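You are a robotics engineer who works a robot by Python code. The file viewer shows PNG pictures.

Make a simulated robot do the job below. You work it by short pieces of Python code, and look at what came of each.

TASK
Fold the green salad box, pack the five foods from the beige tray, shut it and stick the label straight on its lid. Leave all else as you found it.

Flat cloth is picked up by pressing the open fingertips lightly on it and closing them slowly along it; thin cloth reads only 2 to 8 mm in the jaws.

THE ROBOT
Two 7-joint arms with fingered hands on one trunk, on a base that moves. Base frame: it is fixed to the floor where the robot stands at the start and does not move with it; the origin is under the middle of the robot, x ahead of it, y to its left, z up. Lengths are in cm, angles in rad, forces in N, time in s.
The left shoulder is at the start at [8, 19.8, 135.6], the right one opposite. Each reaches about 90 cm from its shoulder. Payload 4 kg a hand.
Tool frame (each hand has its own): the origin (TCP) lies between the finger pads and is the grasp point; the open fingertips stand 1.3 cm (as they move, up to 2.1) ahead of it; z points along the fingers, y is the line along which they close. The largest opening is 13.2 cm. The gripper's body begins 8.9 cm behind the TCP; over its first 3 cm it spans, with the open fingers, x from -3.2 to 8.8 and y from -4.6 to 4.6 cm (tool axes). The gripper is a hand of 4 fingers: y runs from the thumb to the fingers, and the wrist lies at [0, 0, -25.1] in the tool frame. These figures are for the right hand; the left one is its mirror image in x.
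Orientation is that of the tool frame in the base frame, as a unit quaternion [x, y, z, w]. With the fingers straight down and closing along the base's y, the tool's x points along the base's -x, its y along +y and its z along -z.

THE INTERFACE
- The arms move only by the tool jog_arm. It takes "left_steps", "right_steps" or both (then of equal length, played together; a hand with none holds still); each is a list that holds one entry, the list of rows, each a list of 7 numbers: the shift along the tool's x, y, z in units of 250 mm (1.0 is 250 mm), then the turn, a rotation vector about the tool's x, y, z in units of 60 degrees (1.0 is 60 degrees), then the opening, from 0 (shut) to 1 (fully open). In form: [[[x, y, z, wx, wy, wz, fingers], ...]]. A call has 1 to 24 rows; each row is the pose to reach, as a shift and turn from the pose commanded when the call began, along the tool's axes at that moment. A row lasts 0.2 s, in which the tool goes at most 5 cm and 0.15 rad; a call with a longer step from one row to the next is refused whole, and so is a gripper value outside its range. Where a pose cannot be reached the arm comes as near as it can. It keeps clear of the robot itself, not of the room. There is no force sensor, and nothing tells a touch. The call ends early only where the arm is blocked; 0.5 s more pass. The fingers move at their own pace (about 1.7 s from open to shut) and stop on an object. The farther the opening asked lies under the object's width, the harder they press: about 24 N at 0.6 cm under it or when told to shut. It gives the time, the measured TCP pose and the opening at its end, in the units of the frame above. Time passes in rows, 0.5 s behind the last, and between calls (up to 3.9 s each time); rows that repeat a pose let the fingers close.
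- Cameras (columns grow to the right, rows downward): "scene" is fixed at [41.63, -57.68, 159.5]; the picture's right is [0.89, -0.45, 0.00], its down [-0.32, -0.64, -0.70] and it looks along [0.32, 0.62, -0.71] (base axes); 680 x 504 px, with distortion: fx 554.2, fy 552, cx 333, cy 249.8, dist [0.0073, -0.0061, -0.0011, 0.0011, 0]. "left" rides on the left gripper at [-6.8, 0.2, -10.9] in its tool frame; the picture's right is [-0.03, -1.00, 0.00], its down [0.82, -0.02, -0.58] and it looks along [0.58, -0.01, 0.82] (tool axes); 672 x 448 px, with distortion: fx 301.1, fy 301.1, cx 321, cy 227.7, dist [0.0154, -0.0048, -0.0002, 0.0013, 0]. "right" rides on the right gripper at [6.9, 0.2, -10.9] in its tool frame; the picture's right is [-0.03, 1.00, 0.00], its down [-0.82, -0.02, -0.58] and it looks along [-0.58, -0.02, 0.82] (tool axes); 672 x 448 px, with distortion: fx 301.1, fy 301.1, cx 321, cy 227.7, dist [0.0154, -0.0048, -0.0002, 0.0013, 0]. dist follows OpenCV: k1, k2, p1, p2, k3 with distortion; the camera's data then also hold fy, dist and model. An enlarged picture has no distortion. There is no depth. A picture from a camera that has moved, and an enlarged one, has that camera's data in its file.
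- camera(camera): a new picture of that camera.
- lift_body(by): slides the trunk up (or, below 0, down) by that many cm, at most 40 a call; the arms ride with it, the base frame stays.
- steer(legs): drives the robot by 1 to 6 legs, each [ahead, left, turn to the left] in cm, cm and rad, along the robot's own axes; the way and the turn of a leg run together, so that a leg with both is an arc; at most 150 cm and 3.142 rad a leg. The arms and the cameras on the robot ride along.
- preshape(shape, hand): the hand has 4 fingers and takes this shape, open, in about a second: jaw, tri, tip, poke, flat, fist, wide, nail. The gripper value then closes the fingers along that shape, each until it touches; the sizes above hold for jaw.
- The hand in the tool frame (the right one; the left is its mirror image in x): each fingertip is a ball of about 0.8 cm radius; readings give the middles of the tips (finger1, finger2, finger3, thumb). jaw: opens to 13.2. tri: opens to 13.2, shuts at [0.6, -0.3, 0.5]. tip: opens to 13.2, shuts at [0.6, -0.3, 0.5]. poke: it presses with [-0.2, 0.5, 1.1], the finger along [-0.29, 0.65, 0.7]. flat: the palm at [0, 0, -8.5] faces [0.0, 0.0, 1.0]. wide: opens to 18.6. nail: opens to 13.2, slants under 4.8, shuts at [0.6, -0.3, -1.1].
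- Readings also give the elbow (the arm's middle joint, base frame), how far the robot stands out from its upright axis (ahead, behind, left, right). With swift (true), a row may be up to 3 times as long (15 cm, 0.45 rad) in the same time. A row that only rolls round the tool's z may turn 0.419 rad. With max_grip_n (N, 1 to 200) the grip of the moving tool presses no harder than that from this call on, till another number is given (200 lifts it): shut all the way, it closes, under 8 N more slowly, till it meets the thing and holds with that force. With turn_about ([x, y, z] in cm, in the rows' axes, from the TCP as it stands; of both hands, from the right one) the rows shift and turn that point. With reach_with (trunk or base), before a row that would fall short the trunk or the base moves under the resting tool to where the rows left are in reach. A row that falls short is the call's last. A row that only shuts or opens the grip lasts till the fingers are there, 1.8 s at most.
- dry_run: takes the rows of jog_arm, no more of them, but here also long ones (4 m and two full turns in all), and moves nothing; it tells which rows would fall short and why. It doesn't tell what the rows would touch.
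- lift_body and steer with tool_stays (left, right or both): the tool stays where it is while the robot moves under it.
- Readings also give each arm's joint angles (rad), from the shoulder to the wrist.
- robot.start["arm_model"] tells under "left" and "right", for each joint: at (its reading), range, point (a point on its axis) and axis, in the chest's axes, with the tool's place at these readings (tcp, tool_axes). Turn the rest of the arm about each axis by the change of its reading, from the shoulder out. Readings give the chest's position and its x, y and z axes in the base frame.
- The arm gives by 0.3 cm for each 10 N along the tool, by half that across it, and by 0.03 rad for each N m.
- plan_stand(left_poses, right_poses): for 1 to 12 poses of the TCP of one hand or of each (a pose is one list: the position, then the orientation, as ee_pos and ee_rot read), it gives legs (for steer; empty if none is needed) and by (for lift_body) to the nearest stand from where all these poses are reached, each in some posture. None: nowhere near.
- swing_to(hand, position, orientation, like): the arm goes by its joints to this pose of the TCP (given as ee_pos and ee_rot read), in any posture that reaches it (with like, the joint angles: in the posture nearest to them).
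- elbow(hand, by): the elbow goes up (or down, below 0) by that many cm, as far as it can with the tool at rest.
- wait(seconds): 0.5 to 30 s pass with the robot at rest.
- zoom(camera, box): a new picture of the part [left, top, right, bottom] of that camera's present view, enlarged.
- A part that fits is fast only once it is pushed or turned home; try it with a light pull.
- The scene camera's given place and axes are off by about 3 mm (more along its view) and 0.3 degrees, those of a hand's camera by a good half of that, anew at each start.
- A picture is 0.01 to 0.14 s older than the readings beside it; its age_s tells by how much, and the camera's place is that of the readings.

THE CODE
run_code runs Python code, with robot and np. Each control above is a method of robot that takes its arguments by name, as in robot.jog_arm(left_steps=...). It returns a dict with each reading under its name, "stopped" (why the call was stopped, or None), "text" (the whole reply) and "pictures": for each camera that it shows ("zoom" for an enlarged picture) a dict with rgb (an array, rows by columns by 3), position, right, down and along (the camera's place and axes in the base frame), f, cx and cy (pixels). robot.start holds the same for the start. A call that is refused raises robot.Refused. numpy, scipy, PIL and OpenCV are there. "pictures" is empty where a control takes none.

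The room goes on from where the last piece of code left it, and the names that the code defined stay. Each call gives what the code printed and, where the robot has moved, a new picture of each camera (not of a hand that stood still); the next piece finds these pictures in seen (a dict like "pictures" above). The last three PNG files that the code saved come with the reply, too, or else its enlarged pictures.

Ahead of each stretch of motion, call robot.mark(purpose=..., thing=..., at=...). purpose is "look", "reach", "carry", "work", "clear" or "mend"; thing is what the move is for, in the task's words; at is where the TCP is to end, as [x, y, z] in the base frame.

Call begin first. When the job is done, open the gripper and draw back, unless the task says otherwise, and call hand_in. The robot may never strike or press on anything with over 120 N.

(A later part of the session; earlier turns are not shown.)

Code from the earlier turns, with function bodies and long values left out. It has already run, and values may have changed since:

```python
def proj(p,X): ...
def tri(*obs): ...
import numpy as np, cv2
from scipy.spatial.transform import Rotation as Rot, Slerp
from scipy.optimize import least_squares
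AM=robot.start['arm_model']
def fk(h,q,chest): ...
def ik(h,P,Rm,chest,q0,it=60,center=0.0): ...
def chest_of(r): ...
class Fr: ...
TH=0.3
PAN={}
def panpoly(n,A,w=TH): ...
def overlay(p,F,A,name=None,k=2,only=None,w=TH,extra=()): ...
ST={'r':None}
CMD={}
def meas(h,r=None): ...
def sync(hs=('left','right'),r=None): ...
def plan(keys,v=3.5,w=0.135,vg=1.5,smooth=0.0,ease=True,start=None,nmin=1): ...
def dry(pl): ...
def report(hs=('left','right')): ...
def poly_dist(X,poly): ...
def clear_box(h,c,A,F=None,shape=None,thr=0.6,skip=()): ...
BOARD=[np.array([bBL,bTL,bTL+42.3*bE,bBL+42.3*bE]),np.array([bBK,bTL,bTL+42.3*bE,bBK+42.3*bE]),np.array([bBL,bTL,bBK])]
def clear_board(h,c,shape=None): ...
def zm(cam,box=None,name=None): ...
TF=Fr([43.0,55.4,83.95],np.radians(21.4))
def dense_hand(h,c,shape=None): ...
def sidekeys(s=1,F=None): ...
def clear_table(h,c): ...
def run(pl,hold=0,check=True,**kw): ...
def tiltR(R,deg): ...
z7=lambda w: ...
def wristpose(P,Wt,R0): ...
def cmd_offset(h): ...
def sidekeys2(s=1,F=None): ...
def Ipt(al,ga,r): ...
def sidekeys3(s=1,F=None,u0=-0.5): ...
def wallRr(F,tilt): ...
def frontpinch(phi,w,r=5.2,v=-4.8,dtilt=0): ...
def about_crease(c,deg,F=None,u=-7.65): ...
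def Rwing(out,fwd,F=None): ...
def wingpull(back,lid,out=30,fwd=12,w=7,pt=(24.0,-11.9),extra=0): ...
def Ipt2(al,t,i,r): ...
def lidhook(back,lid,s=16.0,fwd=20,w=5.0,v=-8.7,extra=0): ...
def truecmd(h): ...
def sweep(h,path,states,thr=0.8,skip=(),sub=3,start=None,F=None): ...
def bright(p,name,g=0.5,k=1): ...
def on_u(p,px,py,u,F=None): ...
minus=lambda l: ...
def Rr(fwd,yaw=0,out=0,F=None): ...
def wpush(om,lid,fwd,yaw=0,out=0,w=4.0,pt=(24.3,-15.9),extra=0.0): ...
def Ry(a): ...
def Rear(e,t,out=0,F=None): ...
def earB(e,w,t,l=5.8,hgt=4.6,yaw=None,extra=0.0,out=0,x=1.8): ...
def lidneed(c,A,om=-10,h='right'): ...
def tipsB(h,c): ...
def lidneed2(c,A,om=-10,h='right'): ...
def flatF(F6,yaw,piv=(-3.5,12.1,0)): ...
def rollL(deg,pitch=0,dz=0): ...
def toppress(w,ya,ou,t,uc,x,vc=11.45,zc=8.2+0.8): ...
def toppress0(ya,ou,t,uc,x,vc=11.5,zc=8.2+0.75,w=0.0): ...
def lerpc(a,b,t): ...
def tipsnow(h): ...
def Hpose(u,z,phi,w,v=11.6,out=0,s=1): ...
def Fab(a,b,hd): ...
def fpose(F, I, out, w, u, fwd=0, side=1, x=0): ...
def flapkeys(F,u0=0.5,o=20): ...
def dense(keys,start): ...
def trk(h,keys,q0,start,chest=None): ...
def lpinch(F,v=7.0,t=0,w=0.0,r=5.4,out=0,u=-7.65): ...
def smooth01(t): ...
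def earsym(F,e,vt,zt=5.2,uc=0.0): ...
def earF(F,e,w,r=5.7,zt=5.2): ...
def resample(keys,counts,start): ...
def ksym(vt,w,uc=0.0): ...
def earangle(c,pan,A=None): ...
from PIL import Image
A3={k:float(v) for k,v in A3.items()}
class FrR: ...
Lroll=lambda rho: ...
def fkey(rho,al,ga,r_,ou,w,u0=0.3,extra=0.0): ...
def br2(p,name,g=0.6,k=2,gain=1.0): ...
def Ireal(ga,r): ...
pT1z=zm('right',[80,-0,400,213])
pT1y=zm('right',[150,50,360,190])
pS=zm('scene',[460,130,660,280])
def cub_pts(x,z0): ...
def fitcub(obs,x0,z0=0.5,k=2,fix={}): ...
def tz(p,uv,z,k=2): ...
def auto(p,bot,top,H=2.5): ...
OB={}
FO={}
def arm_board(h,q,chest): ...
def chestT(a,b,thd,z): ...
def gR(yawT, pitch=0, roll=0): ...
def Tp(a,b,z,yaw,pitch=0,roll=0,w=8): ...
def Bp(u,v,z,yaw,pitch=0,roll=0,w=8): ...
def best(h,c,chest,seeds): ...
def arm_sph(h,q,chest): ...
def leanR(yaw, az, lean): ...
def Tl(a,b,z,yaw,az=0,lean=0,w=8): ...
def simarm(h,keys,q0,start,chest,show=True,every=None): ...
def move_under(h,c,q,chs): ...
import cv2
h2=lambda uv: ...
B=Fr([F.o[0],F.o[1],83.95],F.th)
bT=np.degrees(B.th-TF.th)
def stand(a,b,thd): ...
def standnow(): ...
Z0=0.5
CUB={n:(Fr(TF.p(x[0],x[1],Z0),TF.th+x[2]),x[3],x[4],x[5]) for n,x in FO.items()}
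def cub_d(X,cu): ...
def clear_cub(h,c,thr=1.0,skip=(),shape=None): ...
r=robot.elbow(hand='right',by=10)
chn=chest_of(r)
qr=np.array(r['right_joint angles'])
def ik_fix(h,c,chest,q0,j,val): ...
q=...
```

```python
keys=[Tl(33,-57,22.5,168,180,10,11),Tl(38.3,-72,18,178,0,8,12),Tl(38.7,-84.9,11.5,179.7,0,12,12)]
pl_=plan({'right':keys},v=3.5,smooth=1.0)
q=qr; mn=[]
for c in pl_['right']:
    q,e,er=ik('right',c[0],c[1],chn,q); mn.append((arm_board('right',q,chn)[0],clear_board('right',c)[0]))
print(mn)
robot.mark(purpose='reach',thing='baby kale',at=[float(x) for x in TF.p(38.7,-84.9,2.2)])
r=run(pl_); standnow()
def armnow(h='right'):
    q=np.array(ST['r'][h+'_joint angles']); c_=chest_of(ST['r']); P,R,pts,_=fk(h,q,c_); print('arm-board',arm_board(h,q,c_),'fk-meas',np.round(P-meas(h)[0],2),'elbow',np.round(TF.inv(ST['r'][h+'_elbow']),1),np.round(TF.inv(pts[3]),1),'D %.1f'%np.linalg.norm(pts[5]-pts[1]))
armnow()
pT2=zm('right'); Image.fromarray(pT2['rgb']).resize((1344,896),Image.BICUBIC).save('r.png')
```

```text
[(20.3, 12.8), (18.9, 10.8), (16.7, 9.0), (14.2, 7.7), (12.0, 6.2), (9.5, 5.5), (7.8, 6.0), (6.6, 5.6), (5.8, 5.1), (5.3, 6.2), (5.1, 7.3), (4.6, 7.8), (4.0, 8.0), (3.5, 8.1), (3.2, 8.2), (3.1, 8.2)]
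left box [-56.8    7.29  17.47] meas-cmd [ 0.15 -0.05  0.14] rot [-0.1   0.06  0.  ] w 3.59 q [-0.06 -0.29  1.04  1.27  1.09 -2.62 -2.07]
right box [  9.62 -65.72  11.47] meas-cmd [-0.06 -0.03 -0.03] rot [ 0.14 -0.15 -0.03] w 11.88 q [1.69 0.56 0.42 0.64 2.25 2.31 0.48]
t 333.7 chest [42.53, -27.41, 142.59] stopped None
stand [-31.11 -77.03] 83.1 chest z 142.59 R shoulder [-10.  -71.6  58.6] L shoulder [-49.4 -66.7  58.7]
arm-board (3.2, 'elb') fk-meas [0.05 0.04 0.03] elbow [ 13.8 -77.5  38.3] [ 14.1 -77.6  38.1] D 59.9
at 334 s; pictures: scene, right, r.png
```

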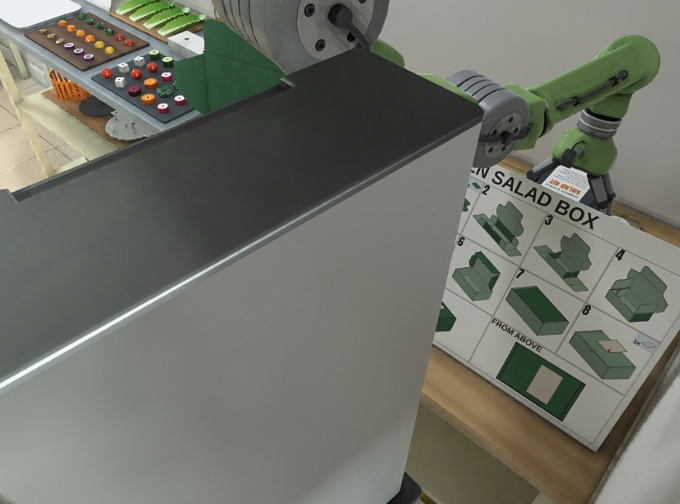

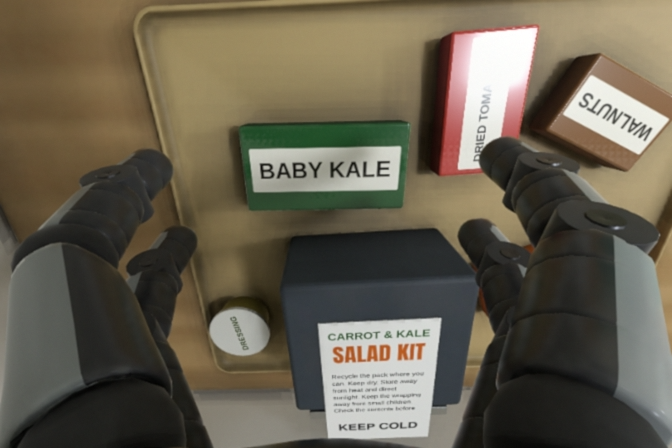

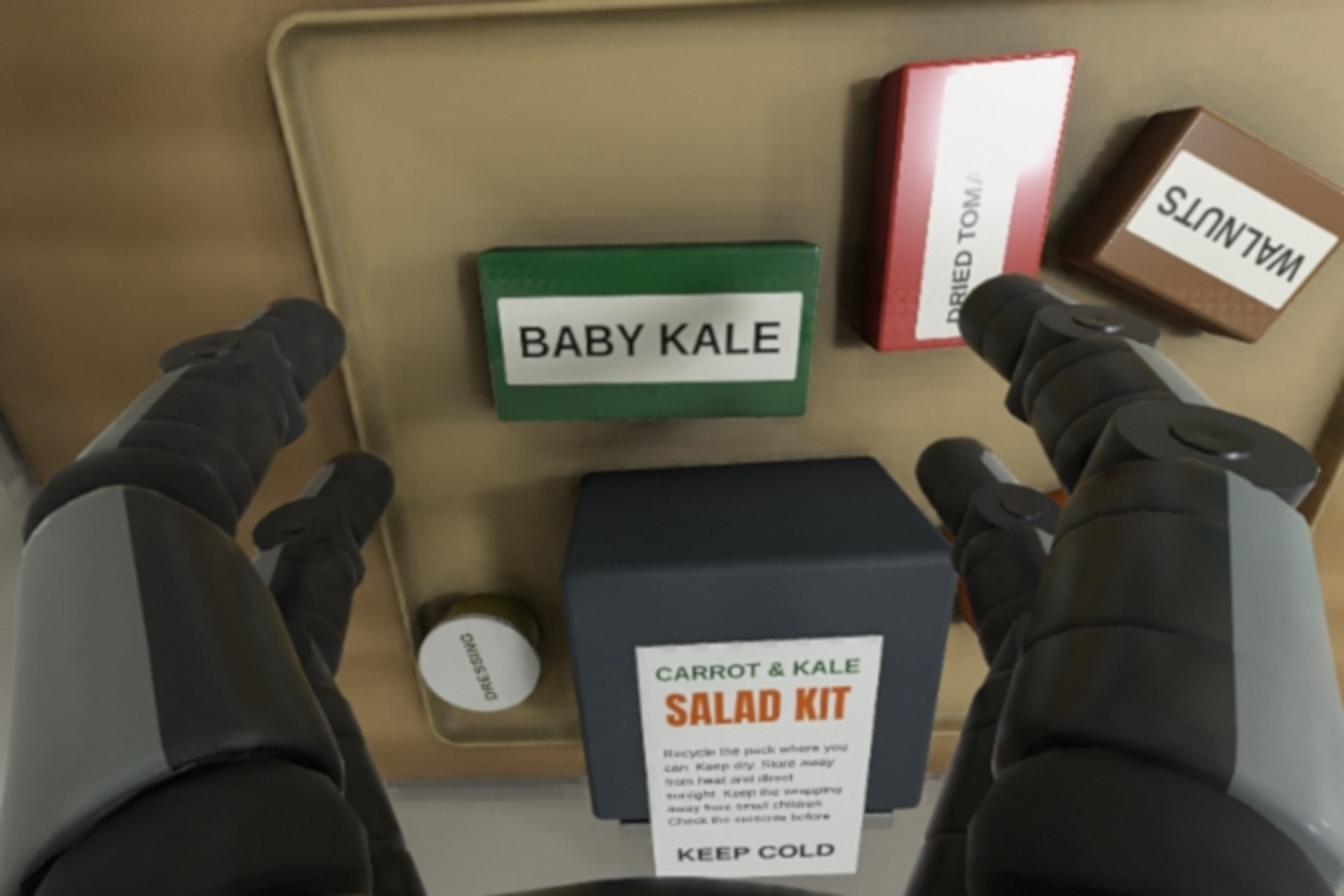

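```python
pA=zm('right',[190,100,490,300]); br2(pA,'a.png',0.7,2,1.1)
pBz=zm('right',[180,270,330,370]); br2(pBz,'b.png',0.7,2,1.1)
pC=zm('right',[260,278,500,438]); br2(pC,'c.png',0.8,2,1.0)
```

```text
at 334 s; pictures: a.png, b.png, c.png
```

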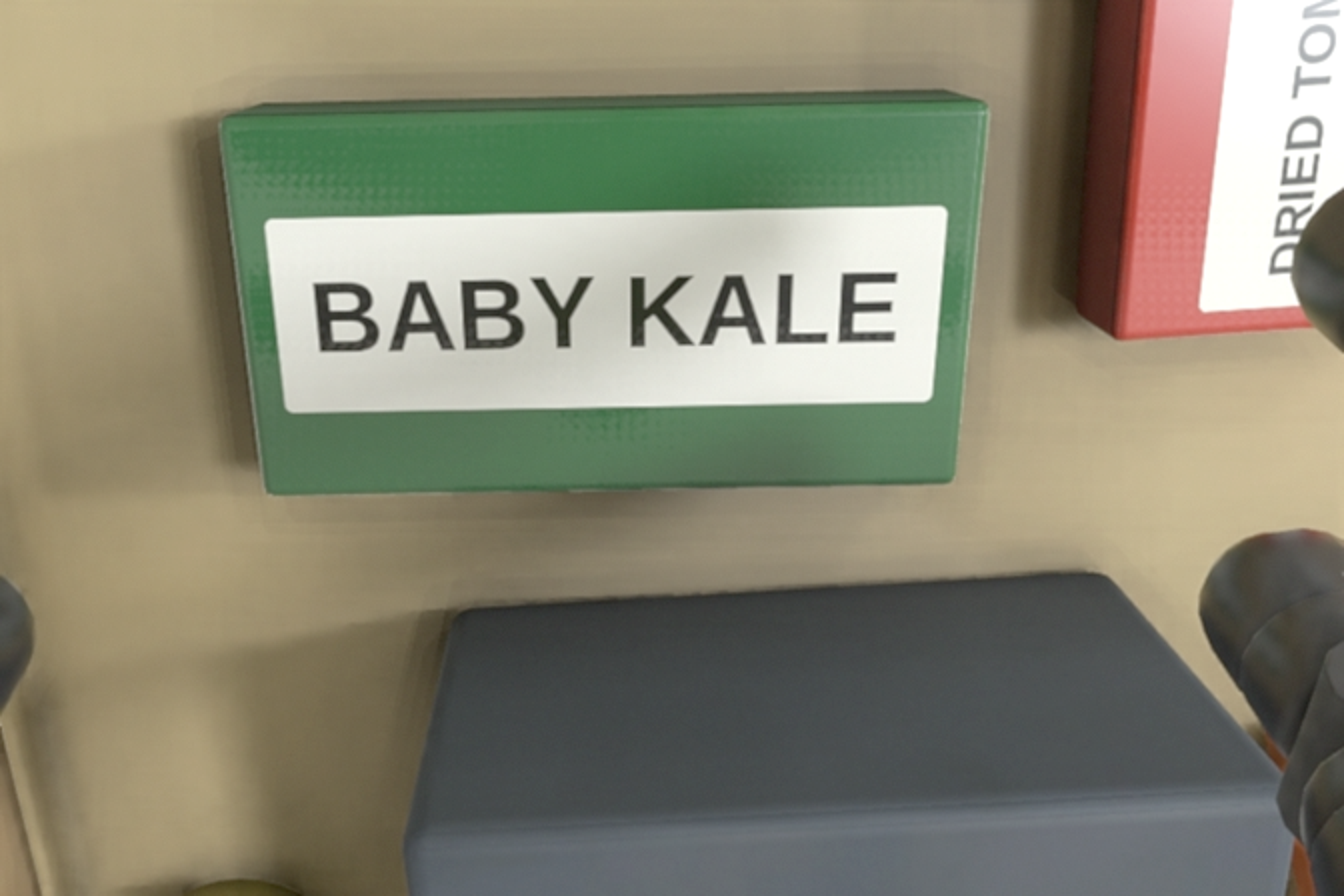

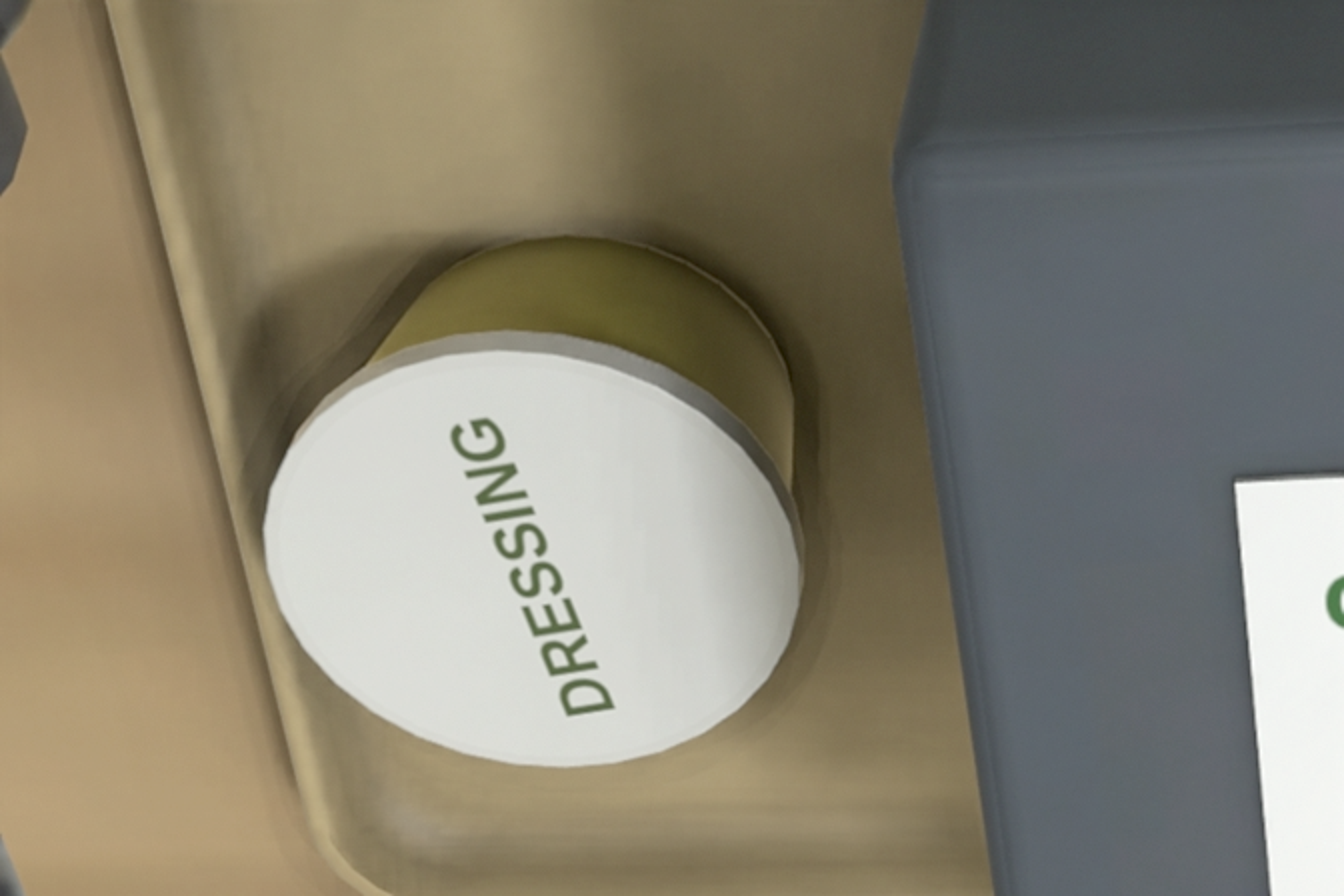

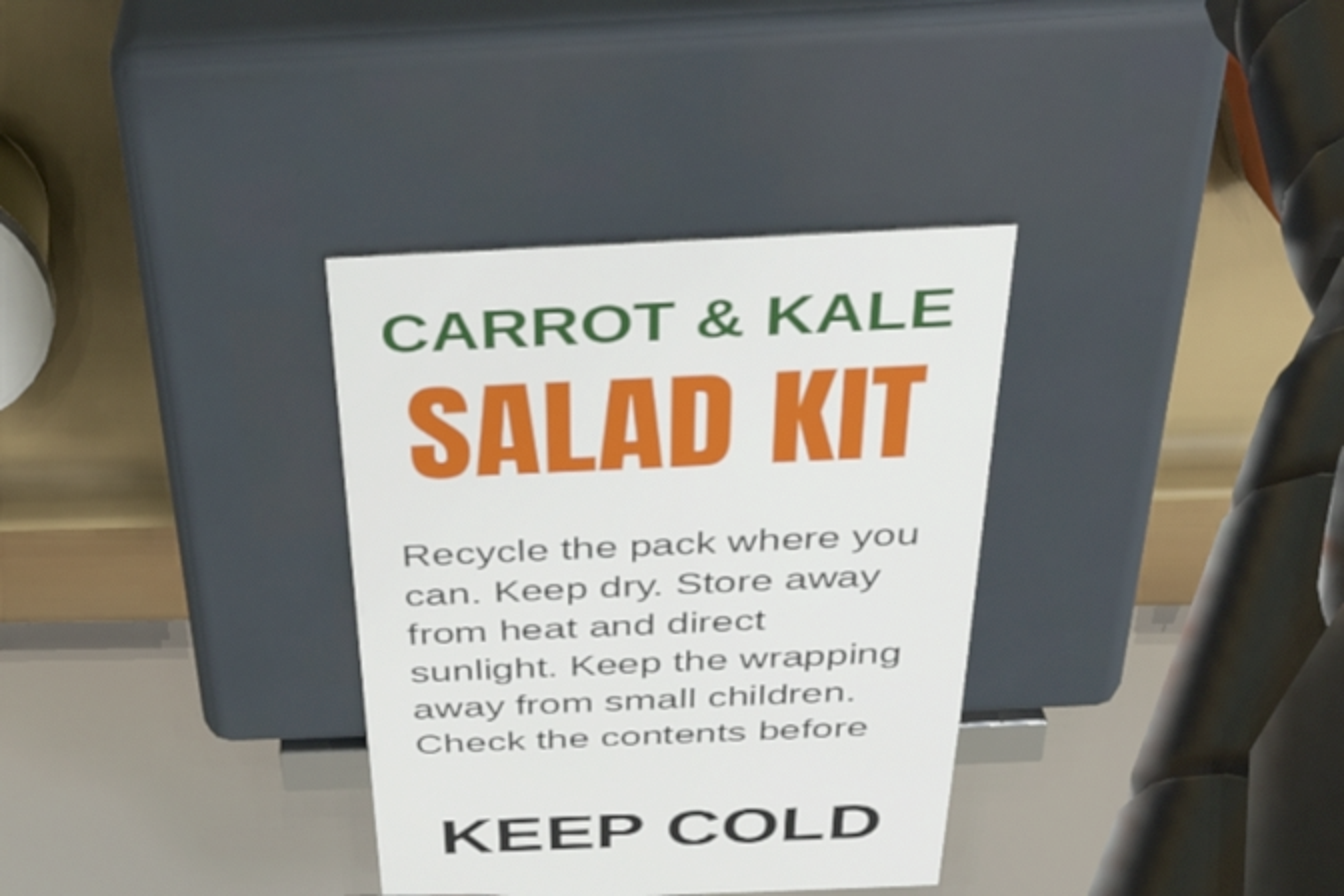

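```python
def keyof(n,p,uv,k):
    x=FO[n]; C=cub_pts(x,Z0); 
    return min([kk for kk in C if kk[2]==k],key=lambda kk:np.linalg.norm(proj(p,C[kk])[0]-h2(uv)))
def addobs(n,p,tops,bots): return [(p,keyof(n,p,t,1),t) for t in tops]+[(p,keyof(n,p,t,0),t) for t in bots]
O2={'kale':addobs('kale',pA,[(219,117),(991,101),(955,485),(266,495)],[(262,103),(950,90)]),
'tomatoes':addobs('tomatoes',pA,[(1118,341)],[(1076,309)])+addobs('tomatoes',pT2,[(904,64),(1078,48)],[(880,78)]),
'walnuts':addobs('walnuts',pT2,[(1200,106),(1085,267),(1254,343)],[(1153,116),(1060,253)]),
'disp':addobs('disp',pA,[(402,838)],[(455,610),(1105,572)])+addobs('disp',pC,[(208,742),(1118,704)],[])}
for z0 in (0.2,0.5,0.8):
    print('z0',z0)
    for n in O2: print(' ',n,end=' '); fitcub(OB[n]+O2[n],FO[n],z0=z0)
# label corners by three views
LC={}
for n,ob in {'fr':[(pC,326,258),(pT1y,537,825)],'fl':[(pC,1018,224),(pT1y,710,765)],'rl':[(pC,939,885),(pT1y,973,860),(pS,712,197)],'rr':[(pT2,656,877),(pT1z,823,805),(pS,958,292)]}.items():
    X,e=tri(*[(o[0],*h2(o[1:])) for o in ob]); LC[n]=X; print(n,np.round(TF.inv(X),2),np.round(e,2))
```

```text
z0 0.2
  kale a,b 38.78 -84.86 yaw 89.6  L,W,H 11.22 5.83 2.44 res [0.06 0.21 0.27 0.17 0.3  0.04 0.15 0.21 0.11 0.11 0.15]
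  tomatoes a,b 35.15 -74.59 yaw 2.2  L,W,H 8.51 4.80 2.23 res [0.09 0.11 0.12 0.21 0.36 0.38 0.25 0.19 0.21 0.05 0.28 0.15]
  walnuts a,b 36.01 -66.15 yaw 64.9  L,W,H 6.71 4.79 2.25 res [0.3  0.13 0.15 0.3  0.55 0.43 0.05 0.42 0.31 0.48 0.49]
  disp a,b 50.03 -81.70 yaw -87.8  L,W,H 11.96 10.90 7.74 res [0.2  0.4  0.29 0.28 0.33 0.24 0.31 0.13 0.26 0.44 0.34 0.45]
z0 0.5
  kale a,b 38.76 -84.84 yaw 89.5  L,W,H 11.13 5.85 2.16 res [0.04 0.18 0.27 0.17 0.15 0.09 0.16 0.21 0.14 0.12 0.1 ]
  tomatoes a,b 35.11 -74.55 yaw 2.5  L,W,H 8.46 4.90 1.94 res [0.05 0.09 0.08 0.18 0.1  0.16 0.17 0.24 0.15 0.08 0.18 0.14]
  walnuts a,b 35.99 -66.17 yaw 65.3  L,W,H 6.78 4.83 1.96 res [0.24 0.11 0.17 0.29 0.27 0.15 0.12 0.37 0.26 0.29 0.33]
  disp a,b 49.93 -81.65 yaw -87.8  L,W,H 11.93 10.90 7.49 res [0.19 0.4  0.29 0.27 0.17 0.2  0.26 0.16 0.22 0.31 0.35 0.42]
z0 0.8
  kale a,b 38.74 -84.81 yaw 89.3  L,W,H 11.05 5.86 1.89 res [0.03 0.16 0.27 0.17 0.34 0.17 0.17 0.21 0.17 0.13 0.09]
  tomatoes a,b 35.07 -74.51 yaw 2.7  L,W,H 8.42 4.99 1.65 res [0.01 0.08 0.03 0.16 0.19 0.37 0.3  0.29 0.17 0.11 0.14 0.22]
  walnuts a,b 35.98 -66.19 yaw 65.7  L,W,H 6.84 4.86 1.67 res [0.19 0.1  0.2  0.28 0.26 0.12 0.2  0.31 0.23 0.28 0.2 ]
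  disp a,b 49.83 -81.59 yaw -87.8  L,W,H 11.90 10.91 7.24 res [0.19 0.41 0.29 0.26 0.27 0.39 0.4  0.22 0.19 0.23 0.38 0.4 ]
fr [ 47.44 -85.59   8.1 ] [0.21 0.21]
fl [ 47.09 -77.8    8.15] [0.23 0.23]
rl [ 58.5  -77.61   8.06] [0.41 0.2  0.23]
rr [ 58.81 -85.26   8.06] [0.27 0.16 0.11]
at 334 s; pictures: none, as the robot has not moved
```

```python
for n,H in [('kale',2.15),('tomatoes',1.92),('disp',7.5)]:
    print(n,end=' '); fx={5:H}
    if n=='tomatoes': fx.update({3:8.43,4:4.9})
    FO[n]=fitcub(O2[n],FO[n],z0=0.5,fix=fx)
for n in ('kale','tomatoes','disp'): x=FO[n]; CUB[n]=(Fr(TF.p(x[0],x[1],Z0),TF.th+x[2]),x[3],x[4],x[5])
top=[(262,535),(300,440),(400,368),(500,350),(620,368),(720,425),(790,515),(800,580),(770,660),(680,742),(570,767),(450,750),(340,685),(280,600)]
bot=[(470,258),(520,240),(570,235),(650,250),(730,295),(780,355)]
def circ(P):
    s=least_squares(lambda x:np.linalg.norm(P[:,:2]-x[:2],axis=1)-x[2],[*P[:,:2].mean(0),2.5]); return np.round(s.x,2),round(float(np.abs(s.fun).max()),2)
for h in (2.6,3.0,3.4,3.8): print(h,circ(np.array([tz(pBz,t,h) for t in top])),'scene',np.round([tz(pS,uv,h)[:2] for uv in [(1010,580),(1080,588),(1150,643)]],1).tolist())
print('bottom',circ(np.array([tz(pBz,t,0.5) for t in bot])))
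for n,uv in [('bar r0',(280,741)),('bar r1',(283,787)),('bar l0',(1045,710)),('bar l1',(1043,756)),('lab rl',(939,885)),('lab fr',(326,258)),('lab fl',(1018,224))]: print(n,np.round(tz(pC,uv,8.05),2))
print('lab rr',np.round(tz(pT2,(656,877),8.05),2))
for uv in [(130,40),(220,400),(320,830)]: print('rim',np.round(tz(pBz,uv,1.6),2))
print('wall',np.round(tz(pC,(90,622),0.1),2),np.round(tz(pC,(1165,603),0.1),2))
```

```text
kale a,b 38.88 -84.79 yaw 89.3  L,W,H 11.23 5.94 2.15 res [0.06 0.03 0.03 0.04 0.1  0.06]
tomatoes a,b 35.19 -74.47 yaw 2.5  L,W,H 8.43 4.90 1.92 res [0.18 0.11 0.09 0.14 0.05]
disp a,b 50.26 -81.54 yaw -87.9  L,W,H 12.14 11.09 7.50 res [0.04 0.02 0.04 0.02 0.03]
2.6 (array([ 53.38, -92.83,   2.66]), 0.08) scene [[54.5, -90.6], [55.5, -92.3], [54.5, -94.7]]
3.0 (array([ 53.01, -92.67,   2.61]), 0.08) scene [[53.9, -90.7], [55.0, -92.3], [54.0, -94.8]]
3.4 (array([ 52.65, -92.52,   2.56]), 0.08) scene [[53.4, -90.8], [54.4, -92.4], [53.4, -94.8]]
3.8 (array([ 52.28, -92.37,   2.51]), 0.07) scene [[52.9, -90.8], [53.9, -92.5], [52.9, -94.9]]
bottom (array([ 53.13, -92.73,   2.18]), 0.01)
bar r0 [ 55.97 -86.44   8.05]
bar r1 [ 56.9  -86.44   8.05]
bar l0 [ 55.6  -76.24   8.05]
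bar l1 [ 56.51 -76.14   8.05]
lab rl [ 59.2  -77.25   8.05]
lab fr [ 47.75 -85.53   8.05]
lab fl [ 47.46 -77.62   8.05]
lab rr [ 59.29 -85.16   8.05]
rim [ 47.78 -96.16   1.6 ]
rim [ 52.06 -96.09   1.6 ]
rim [ 57.96 -96.08   1.6 ]
wall [ 63.59 -90.85   0.1 ] [ 63.58 -69.92   0.1 ]
at 334 s; pictures: none, as the robot has not moved
```

```python
r=robot.elbow(hand='right',by=6); print(r['stopped'],[l for l in r['text'].split('\n') if 'reach' in l]); sync(r=r); report(); standnow(); armnow()
ps=zm('scene',[440,20,680,200]); im=cv2.resize(ps['rgb'],None,fx=2,fy=2,interpolation=cv2.INTER_CUBIC).copy()
X,rr,L=arm_sph('right',np.array(r['right_joint angles']),chest_of(r))
for x,r_,l in list(zip(X,rr,L))[7:]:
    uv=proj(ps,x)[0]; d=(x-ps['position'])@ps['along']; cv2.circle(im,(int(uv[0]*2),int(uv[1]*2)),int(2*ps['f']*r_/d),(255,0,0),1);cv2.circle(im,(int(uv[0]*2),int(uv[1]*2)),3,(255,255,0),-1)
Image.fromarray(im).save('s.png')
```

```text
None []
left box [-56.82   7.3   17.46] meas-cmd [0. 0. 0.] rot [0. 0. 0.] w 3.59 q [-0.06 -0.29  1.04  1.27  1.09 -2.62 -2.07]
right box [  9.6  -65.72  11.47] meas-cmd [0. 0. 0.] rot [0. 0. 0.] w 11.88 q [1.69 0.56 0.42 0.64 2.25 2.31 0.48]
t 334.7 chest [42.5, -27.4, 142.59] stopped None
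stand [-31.11 -77.03] 83.1 chest z 142.59 R shoulder [-10.  -71.5  58.6] L shoulder [-49.4 -66.7  58.7]
arm-board (3.1, 'elb') fk-meas [-0.01  0.05 -0.04] elbow [ 13.8 -77.5  38.3] [ 14.1 -77.6  38. ] D 60.0
at 335 s; pictures: scene, s.png
```

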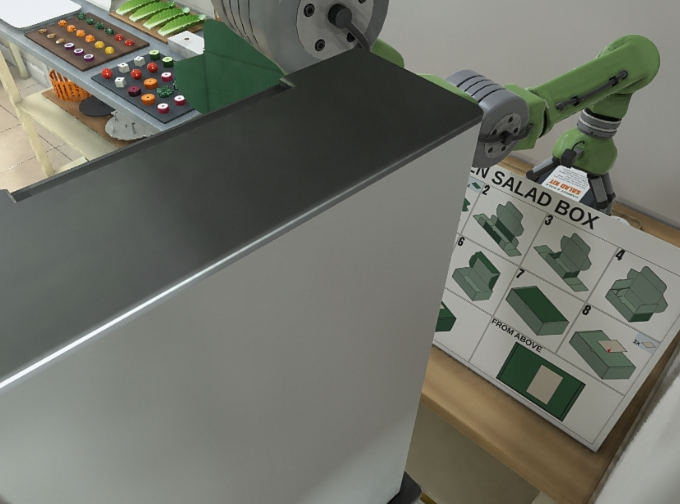

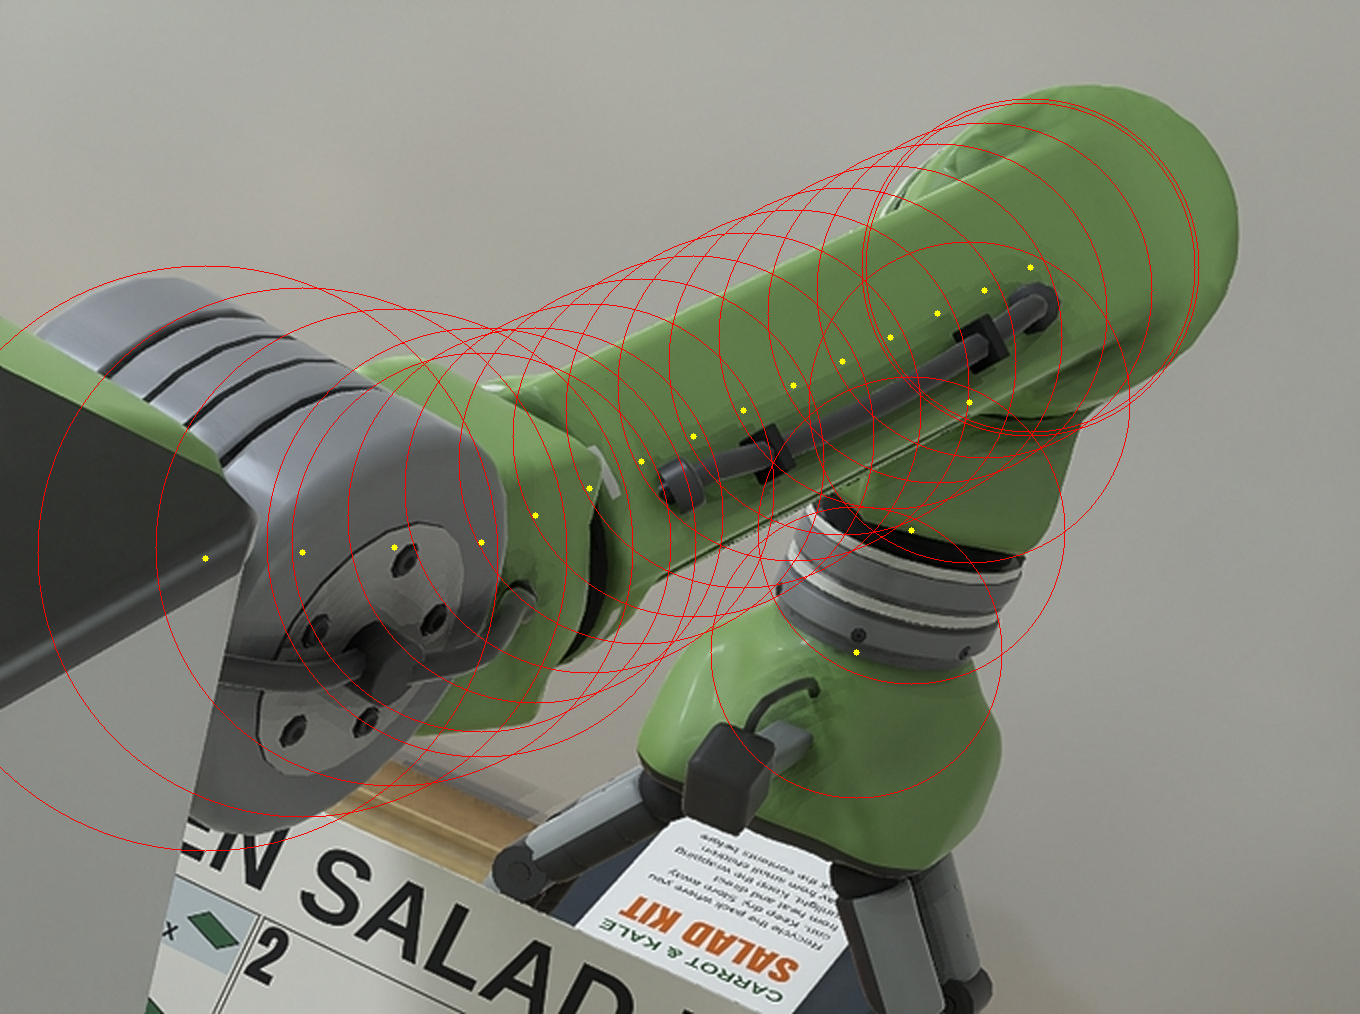

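```python
print(r['right_fingertips'])
chn=chest_of(r); qr=np.array(r['right_joint angles'])
for ln in (12,12.5,13,13.5):
    simarm('right',[Tl(38.95,-84.8,2.4,179.4,0,ln,12.1)],qr,CMD['right'],chn)
gk=Tl(38.95,-84.8,2.4,179.4,0,12.5,12.1); print(clear_cub('right',gk,1.5))
k=Tl(38.95,-84.8,5.6,179.4,0,12.5,12.1)
r=run({'right':resample([k],[3],CMD['right'])}); standnow(); armnow(); print(r['right_fingertips'])
print(dry({'right':resample([gk],[3],CMD['right'])}))
def cubov(p,names,name,k=2,extra=()):
    im=cv2.resize(p['rgb'],None,fx=k,fy=k,interpolation=cv2.INTER_CUBIC).copy()
    for n in names:
        Fq,L,W,H=CUB[n]
        for z in (0,H):
            pts=np.array([(proj(p,Fq.p(i*L/2,j*W/2,z))[0]+.5)*k-.5 for i,j in[(-1,-1),(1,-1),(1,1),(-1,1)]]); cv2.polylines(im,[np.int32(pts)],True,(255,255,0) if z else (255,0,0),1)
    for X in extra: uv=(proj(p,X)[0]+.5)*k-.5; cv2.circle(im,(int(uv[0]),int(uv[1])),4,(0,255,255),-1)
    Image.fromarray(im).save(name)
pT3=zm('right'); cubov(pT3,['kale','tomatoes','disp'],'r.png')
```

```text
[[1.76, 6.75, 0.67], [-1.78, 6.82, 0.49], [-1.77, -6.84, 0.48], [1.83, -6.85, 0.5]]
   [ 39.  -84.8   2.4] D 64.1 [ 1.69  0.86 -0.03  0.47  2.53  1.81  0.78] err 0.00 0.000 arm-board min (0.9, 'elb') end 1.1 hand (7.2, 'cam')
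   [ 39.  -84.8   2.4] D 64.3 [ 1.69  0.9  -0.07  0.44  2.53  1.79  0.8 ] err 0.00 0.000 arm-board min (1.1, 'elb') end 1.7 hand (7.3, 'cam')
   [ 39.  -84.8   2.4] D 64.5 [ 1.69  0.96 -0.11  0.39  2.55  1.75  0.81] err 0.00 0.000 arm-board min (1.3, 'elb') end 2.4 hand (7.4, 'cam')
   [ 39.  -84.8   2.4] D 64.8 [ 1.69  1.06 -0.21  0.33  2.58  1.68  0.85] err 0.02 0.002 arm-board min (1.5, 'elb') end 3.7 hand (7.5, 'cam')
{'tomatoes': (0.29, 'tip+'), 'kale': (0.27, 'dist-'), 'disp': (1.34, 'prox+')}
left box [-56.81   7.3   17.47] meas-cmd [ 0.01 -0.01  0.01] rot [0. 0. 0.] w 3.59 q [-0.06 -0.29  1.04  1.27  1.09 -2.62 -2.07]
right box [  9.89 -65.65   5.74] meas-cmd [-0.05 -0.    0.14] rot [ 0.1   0.34 -0.17] w 12.07 q [1.69 0.73 0.15 0.55 2.42 2.02 0.67]
t 335.8 chest [42.54, -27.4, 142.59] stopped None
stand [-31.11 -77.03] 83.1 chest z 142.59 R shoulder [-10.  -71.6  58.6] L shoulder [-49.4 -66.7  58.7]
arm-board (1.5, 'elb') fk-meas [ 0.01 -0.02  0.01] elbow [ 15.4 -78.1  38.3] [ 15.6 -77.8  38.1] D 62.8
[[1.76, 6.89, 0.48], [-1.78, 6.82, 0.49], [-1.82, -6.89, 0.61], [1.79, -6.89, 0.47]]
every row is in reach
right fingertips at the last pose, as now bent (base frame): [[105.9, -3.6, 86.3], [109.2, -2.4, 85.5], [114.0, -15.3, 85.6], [110.7, -16.5, 86.4]]
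at 336 s; pictures: scene, right, r.png
```

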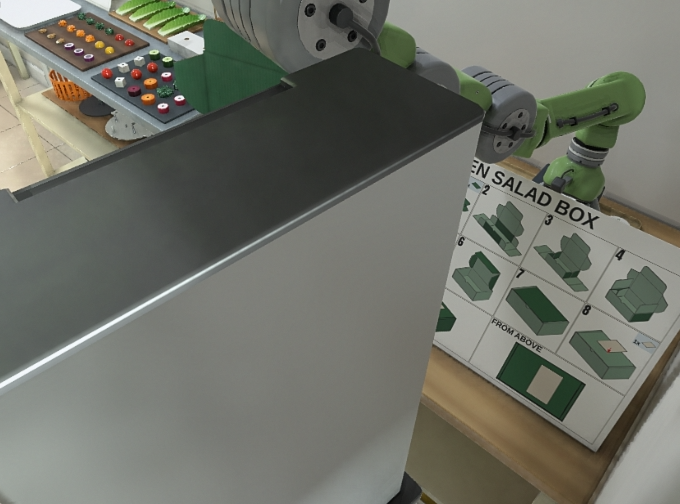

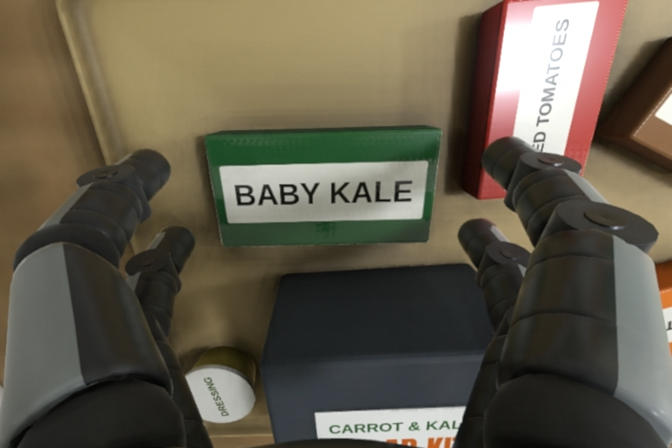

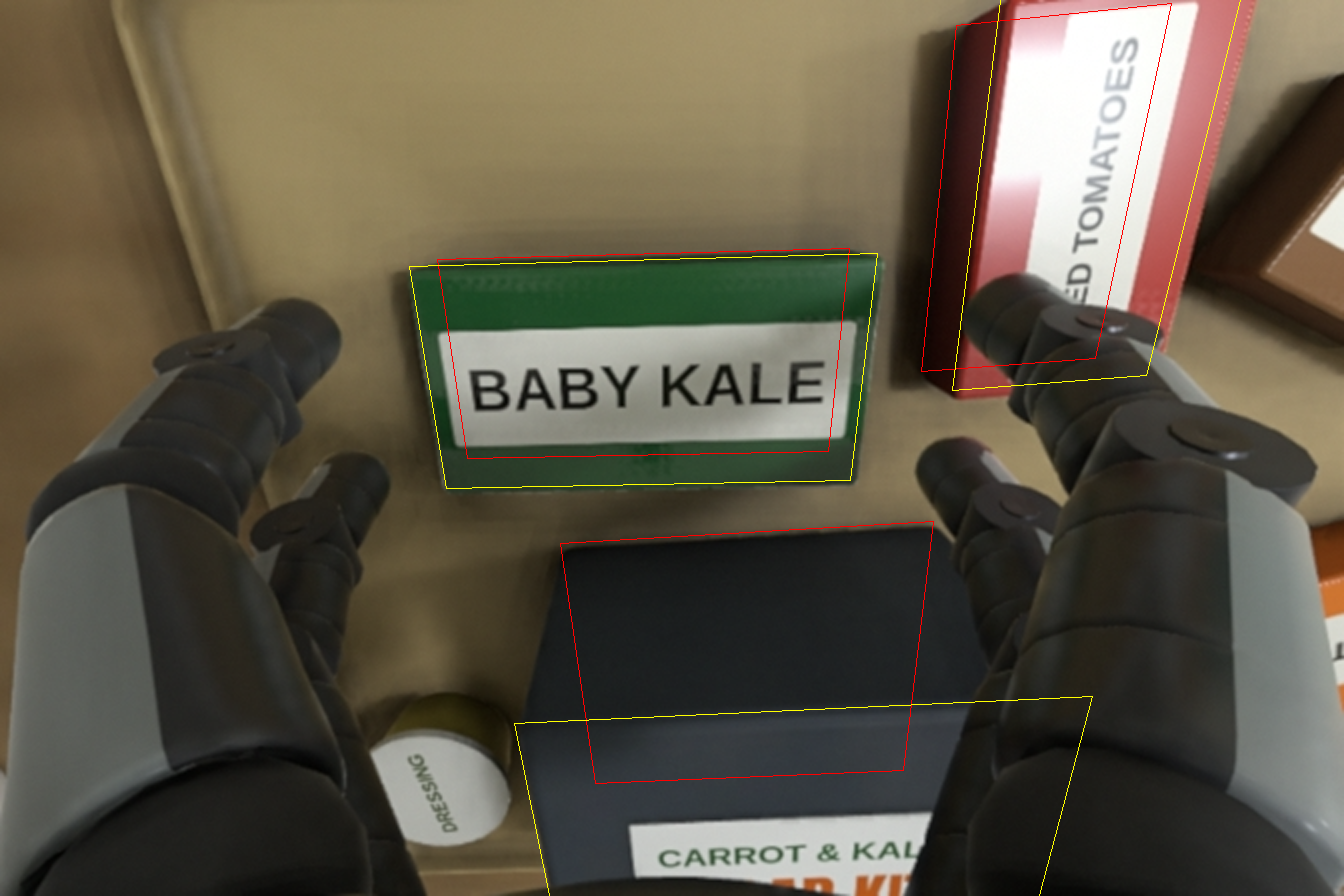

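```python
gk=Tl(39.0,-84.73,2.45,179.4,0,12.6,12.1)
robot.mark(purpose='reach',thing='baby kale',at=[float(x) for x in gk[0]])
r=run({'right':resample([gk],[3],CMD['right'])+[(gk[0],gk[1],9.5)]*2},max_grip_n=12); standnow(); armnow(); print(r['right_fingertips'])
pT4=zm('right'); cubov(pT4,['kale','tomatoes','disp'],'r.png')
```

```text
left box [-56.82   7.3   17.46] meas-cmd [0. 0. 0.] rot [0. 0. 0.] w 3.59 q [-0.06 -0.29  1.04  1.27  1.09 -2.62 -2.07]
right box [ 10.   -65.6    2.69] meas-cmd [-0.   -0.01  0.24] rot [ 0.14  0.09 -0.18] w 10.76 q [ 1.69  0.9  -0.06  0.42  2.53  1.79  0.8 ]
t 337.8 chest [42.51, -27.4, 142.59] stopped None
stand [-31.11 -77.03] 83.1 chest z 142.59 R shoulder [-10.  -71.5  58.6] L shoulder [-49.4 -66.7  58.7]
arm-board (1.9, 'elb') fk-meas [-0.04 -0.11 -0.12] elbow [ 17.1 -78.1  39.7] [ 17.3 -78.2  39.7] D 64.4
[[1.76, 5.91, 0.7], [-1.87, 5.84, 0.63], [-1.79, -5.99, 0.56], [1.91, -6.07, 0.57]]
at 338 s; pictures: scene, right, r.png
```

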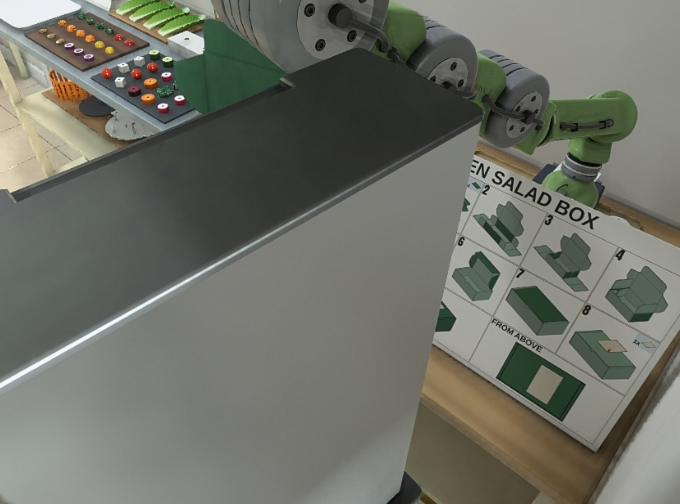

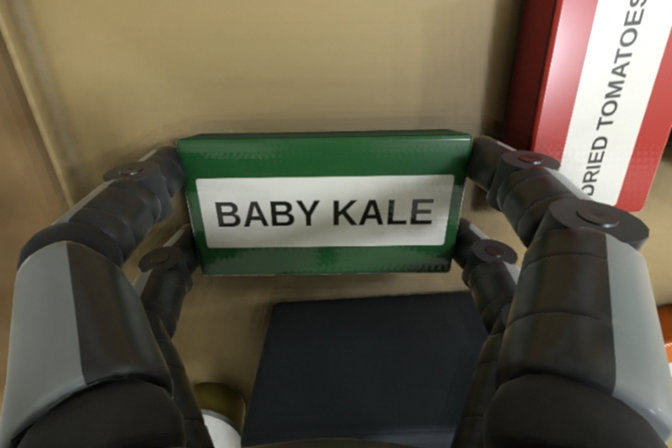

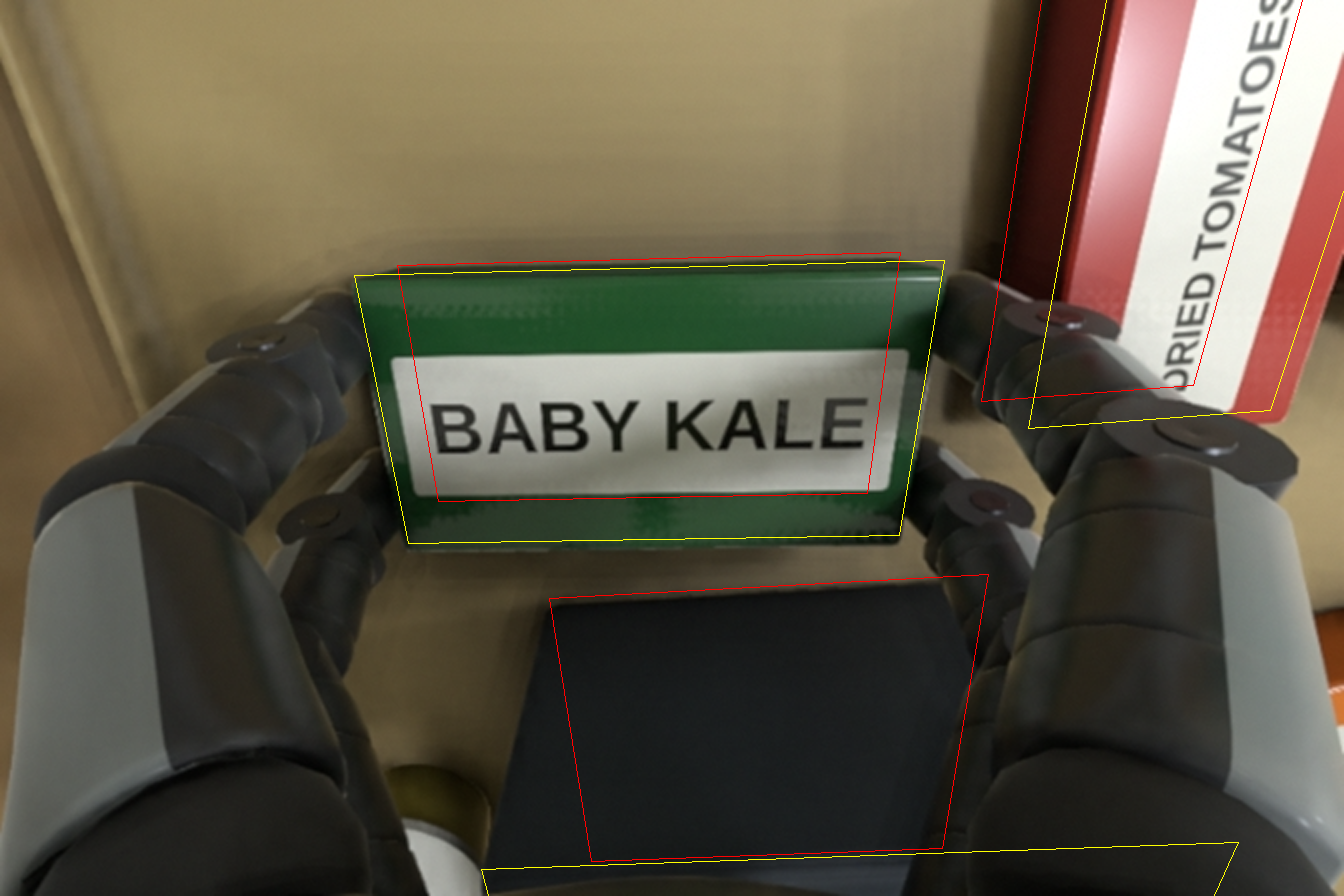

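```python
def Bl(u,v,z,yaw,az=0,lean=0,w=8): return (B.p(u,v,z),leanR(bT+yaw,bT+az,lean),w)
def held_pts(c,hold):
    # hold=(R_rel,p_rel,L,W,H): carton frame in the tool frame
    Rr_,p_,L,W,H=hold; g=np.array([[i*L/2,j*W/2,k*H] for i in(-1,-.5,0,.5,1) for j in(-1,0,1) for k in(0,1)])
    return c[0]+(p_+g@Rr_.T)@c[1].T
def grab(n,h='right'):
    P,R=meas(h); Fq,L,W,H=CUB.pop(n); return (R.T@Fq.R,R.T@(Fq.o-P),L,W,H)
def held_clear(c,hold,A=None,thr=1.5):
    X=held_pts(c,hold); o={}
    for n in PAN:
        if n=='base': continue
        d=poly_dist(B.inv(X),panpoly(n,A or A3,TH/2)).min()-TH/2
        if d<thr: o[n]=round(float(d),2)
    for n,cu in CUB.items():
        d=cub_d(X,cu).min()
        if d<thr: o[n]=round(float(d),2)
    d=np.min([poly_dist(X,b_).min() for b_ in BOARD])
    if d<thr+2: o['board']=round(float(d),2)
    return o
def arm_box(h,q,chest,A=None):
    X,rr,L=arm_sph(h,q,chest); d=np.min([poly_dist(B.inv(X),panpoly(n,A or A3,TH/2)) for n in ('lid','tuck','wingL','wingR','front','sideR','sideL')],0)-rr; i=d.argmin(); return round(float(d[i]),1),L[i]
def check(h,rows,hold=None,thr=1.2,A=None,skip=()):
    q=np.array(ST['r'][h+'_joint angles']); c_=chest_of(ST['r'])
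    for i,c in enumerate(rows):
        q,e,er=ik(h,c[0],c[1],c_,q); ab=arm_board(h,q,c_); hb=clear_board(h,c); ax=arm_box(h,q,c_,A)
        s=''
        if e>0.05 or er>0.005: s+=' ERR %.2f %.3f'%(e,er)
        if ab[0]<4: s+=' arm-board %s'%(ab,)
        if hb[0]<3: s+=' hand-board %s'%(hb,)
        if ax[0]<2: s+=' arm-box %s'%(ax,)
        cb=clear_box(h,c,A or A3,B,thr=thr); cc=clear_cub(h,c,thr,skip)
        if cb: s+=' box %s'%cb
        if cc: s+=' cub %s'%cc
        if hold is not None:
            hc=held_clear(c,hold,A,thr)
            if hc: s+=' held %s'%hc
        if s or i%4==0 or i==len(rows)-1: print(i,np.round(TF.inv(c[0]),1),np.round(q,2),s)
    return q
HK=grab('kale'); wk=9.5
keys=[Tl(39.0,-84.7,10.5,179.4,0,12.6,wk),Tl(37.5,-73,17,186,0,10,wk),Tl(32,-57,19,215,30,8,wk),Tl(18,-43,16.5,262,85,10,wk),Bl(0,-7.0,12.5,270,90,12.6,wk)]
pl_=plan({'right':keys},v=3.8,smooth=1.0); print(len(pl_['right']))
check('right',pl_['right']+resample([Bl(0,-7.0,2.7,270,90,12.6,11.5)],[3],keys[-1]),HK)
```

```text
21
0 [ 39.  -84.7   4.3] [1.68 0.78 0.08 0.52 2.46 1.93 0.72]  arm-board (1.3, 'elb')
1 [ 38.9 -84.2   7.8] [1.68 0.66 0.25 0.61 2.35 2.14 0.61]  arm-board (1.8, 'elb')
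2 [ 38.7 -82.7  10.7] [1.65 0.56 0.39 0.67 2.25 2.31 0.51]  arm-board (2.5, 'elb')
3 [ 38.4 -80.1  12.9] [1.61 0.46 0.52 0.72 2.17 2.44 0.43]  arm-board (3.0, 'elb')
4 [ 38.  -76.9  14.7] [1.55 0.38 0.64 0.75 2.1  2.55 0.38]  arm-board (3.6, 'elb')
8 [ 34.  -63.   18.2] [1.25 0.11 0.98 0.78 1.94 2.73 0.16] 
12 [ 26.7 -51.7  18.1] [ 0.92 -0.08  1.16  0.81  1.91  2.72 -0.01] 
16 [ 18.5 -41.9  16.1] [ 0.58 -0.12  1.13  0.82  1.95  2.62 -0.13] 
20 [ 16.5 -29.7  12.5] [ 0.37  0.4   0.65  0.62  2.14  2.31 -0.02] 
22 [ 16.5 -29.7   6. ] [0.37 0.49 0.4  0.62 2.3  2.06 0.16]  box {'front': (0.83, 'mid+'), 'back': (0.88, 'tip-'), 'lid': (0.93, 'mid-')}
23 [ 16.5 -29.7   2.7] [0.37 0.58 0.26 0.57 2.38 1.91 0.26]  box {'base': (0.72, 'tip+'), 'front': (0.27, 'tip+'), 'back': (0.28, 'tip-'), 'lid': (0.77, 'prox-')}
at 338 s; pictures: none, as the robot has not moved
```

```python
robot.mark(purpose='carry',thing='baby kale',at=[float(x) for x in B.p(0,-7,2.6)])
r=run(pl_); standnow(); armnow()
pr=zm('right'); overlay(pr,Fr([B.o[0],B.o[1],84.3],B.th),A3,'r.png')
```

```text
left box [-56.91   7.43  17.5 ] meas-cmd [-0.08  0.13  0.04] rot [0. 0. 0.] w 3.59 q [-0.06 -0.28  1.    1.31  1.1  -2.63 -2.06]
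right box [ 0.02 -6.7  12.42] meas-cmd [ 0.02  0.3  -0.08] rot [-0.14  0.22 -0.2 ] w 10.69 q [ 0.38  0.41  0.64  0.61  2.16  2.3  -0.01]
t 342.5 chest [42.33, -27.3, 143.01] stopped None
stand [-31.11 -77.03] 83.1 chest z 143.01 R shoulder [-10.1 -71.4  59. ] L shoulder [-49.5 -66.6  59.1]
arm-board (22.8, 'up2') fk-meas [ 0.15 -0.22  0.14] elbow [  0.8 -51.5  38.1] [  0.8 -51.2  38.2] D 57.9
at 342 s; pictures: scene, right, r.png
```

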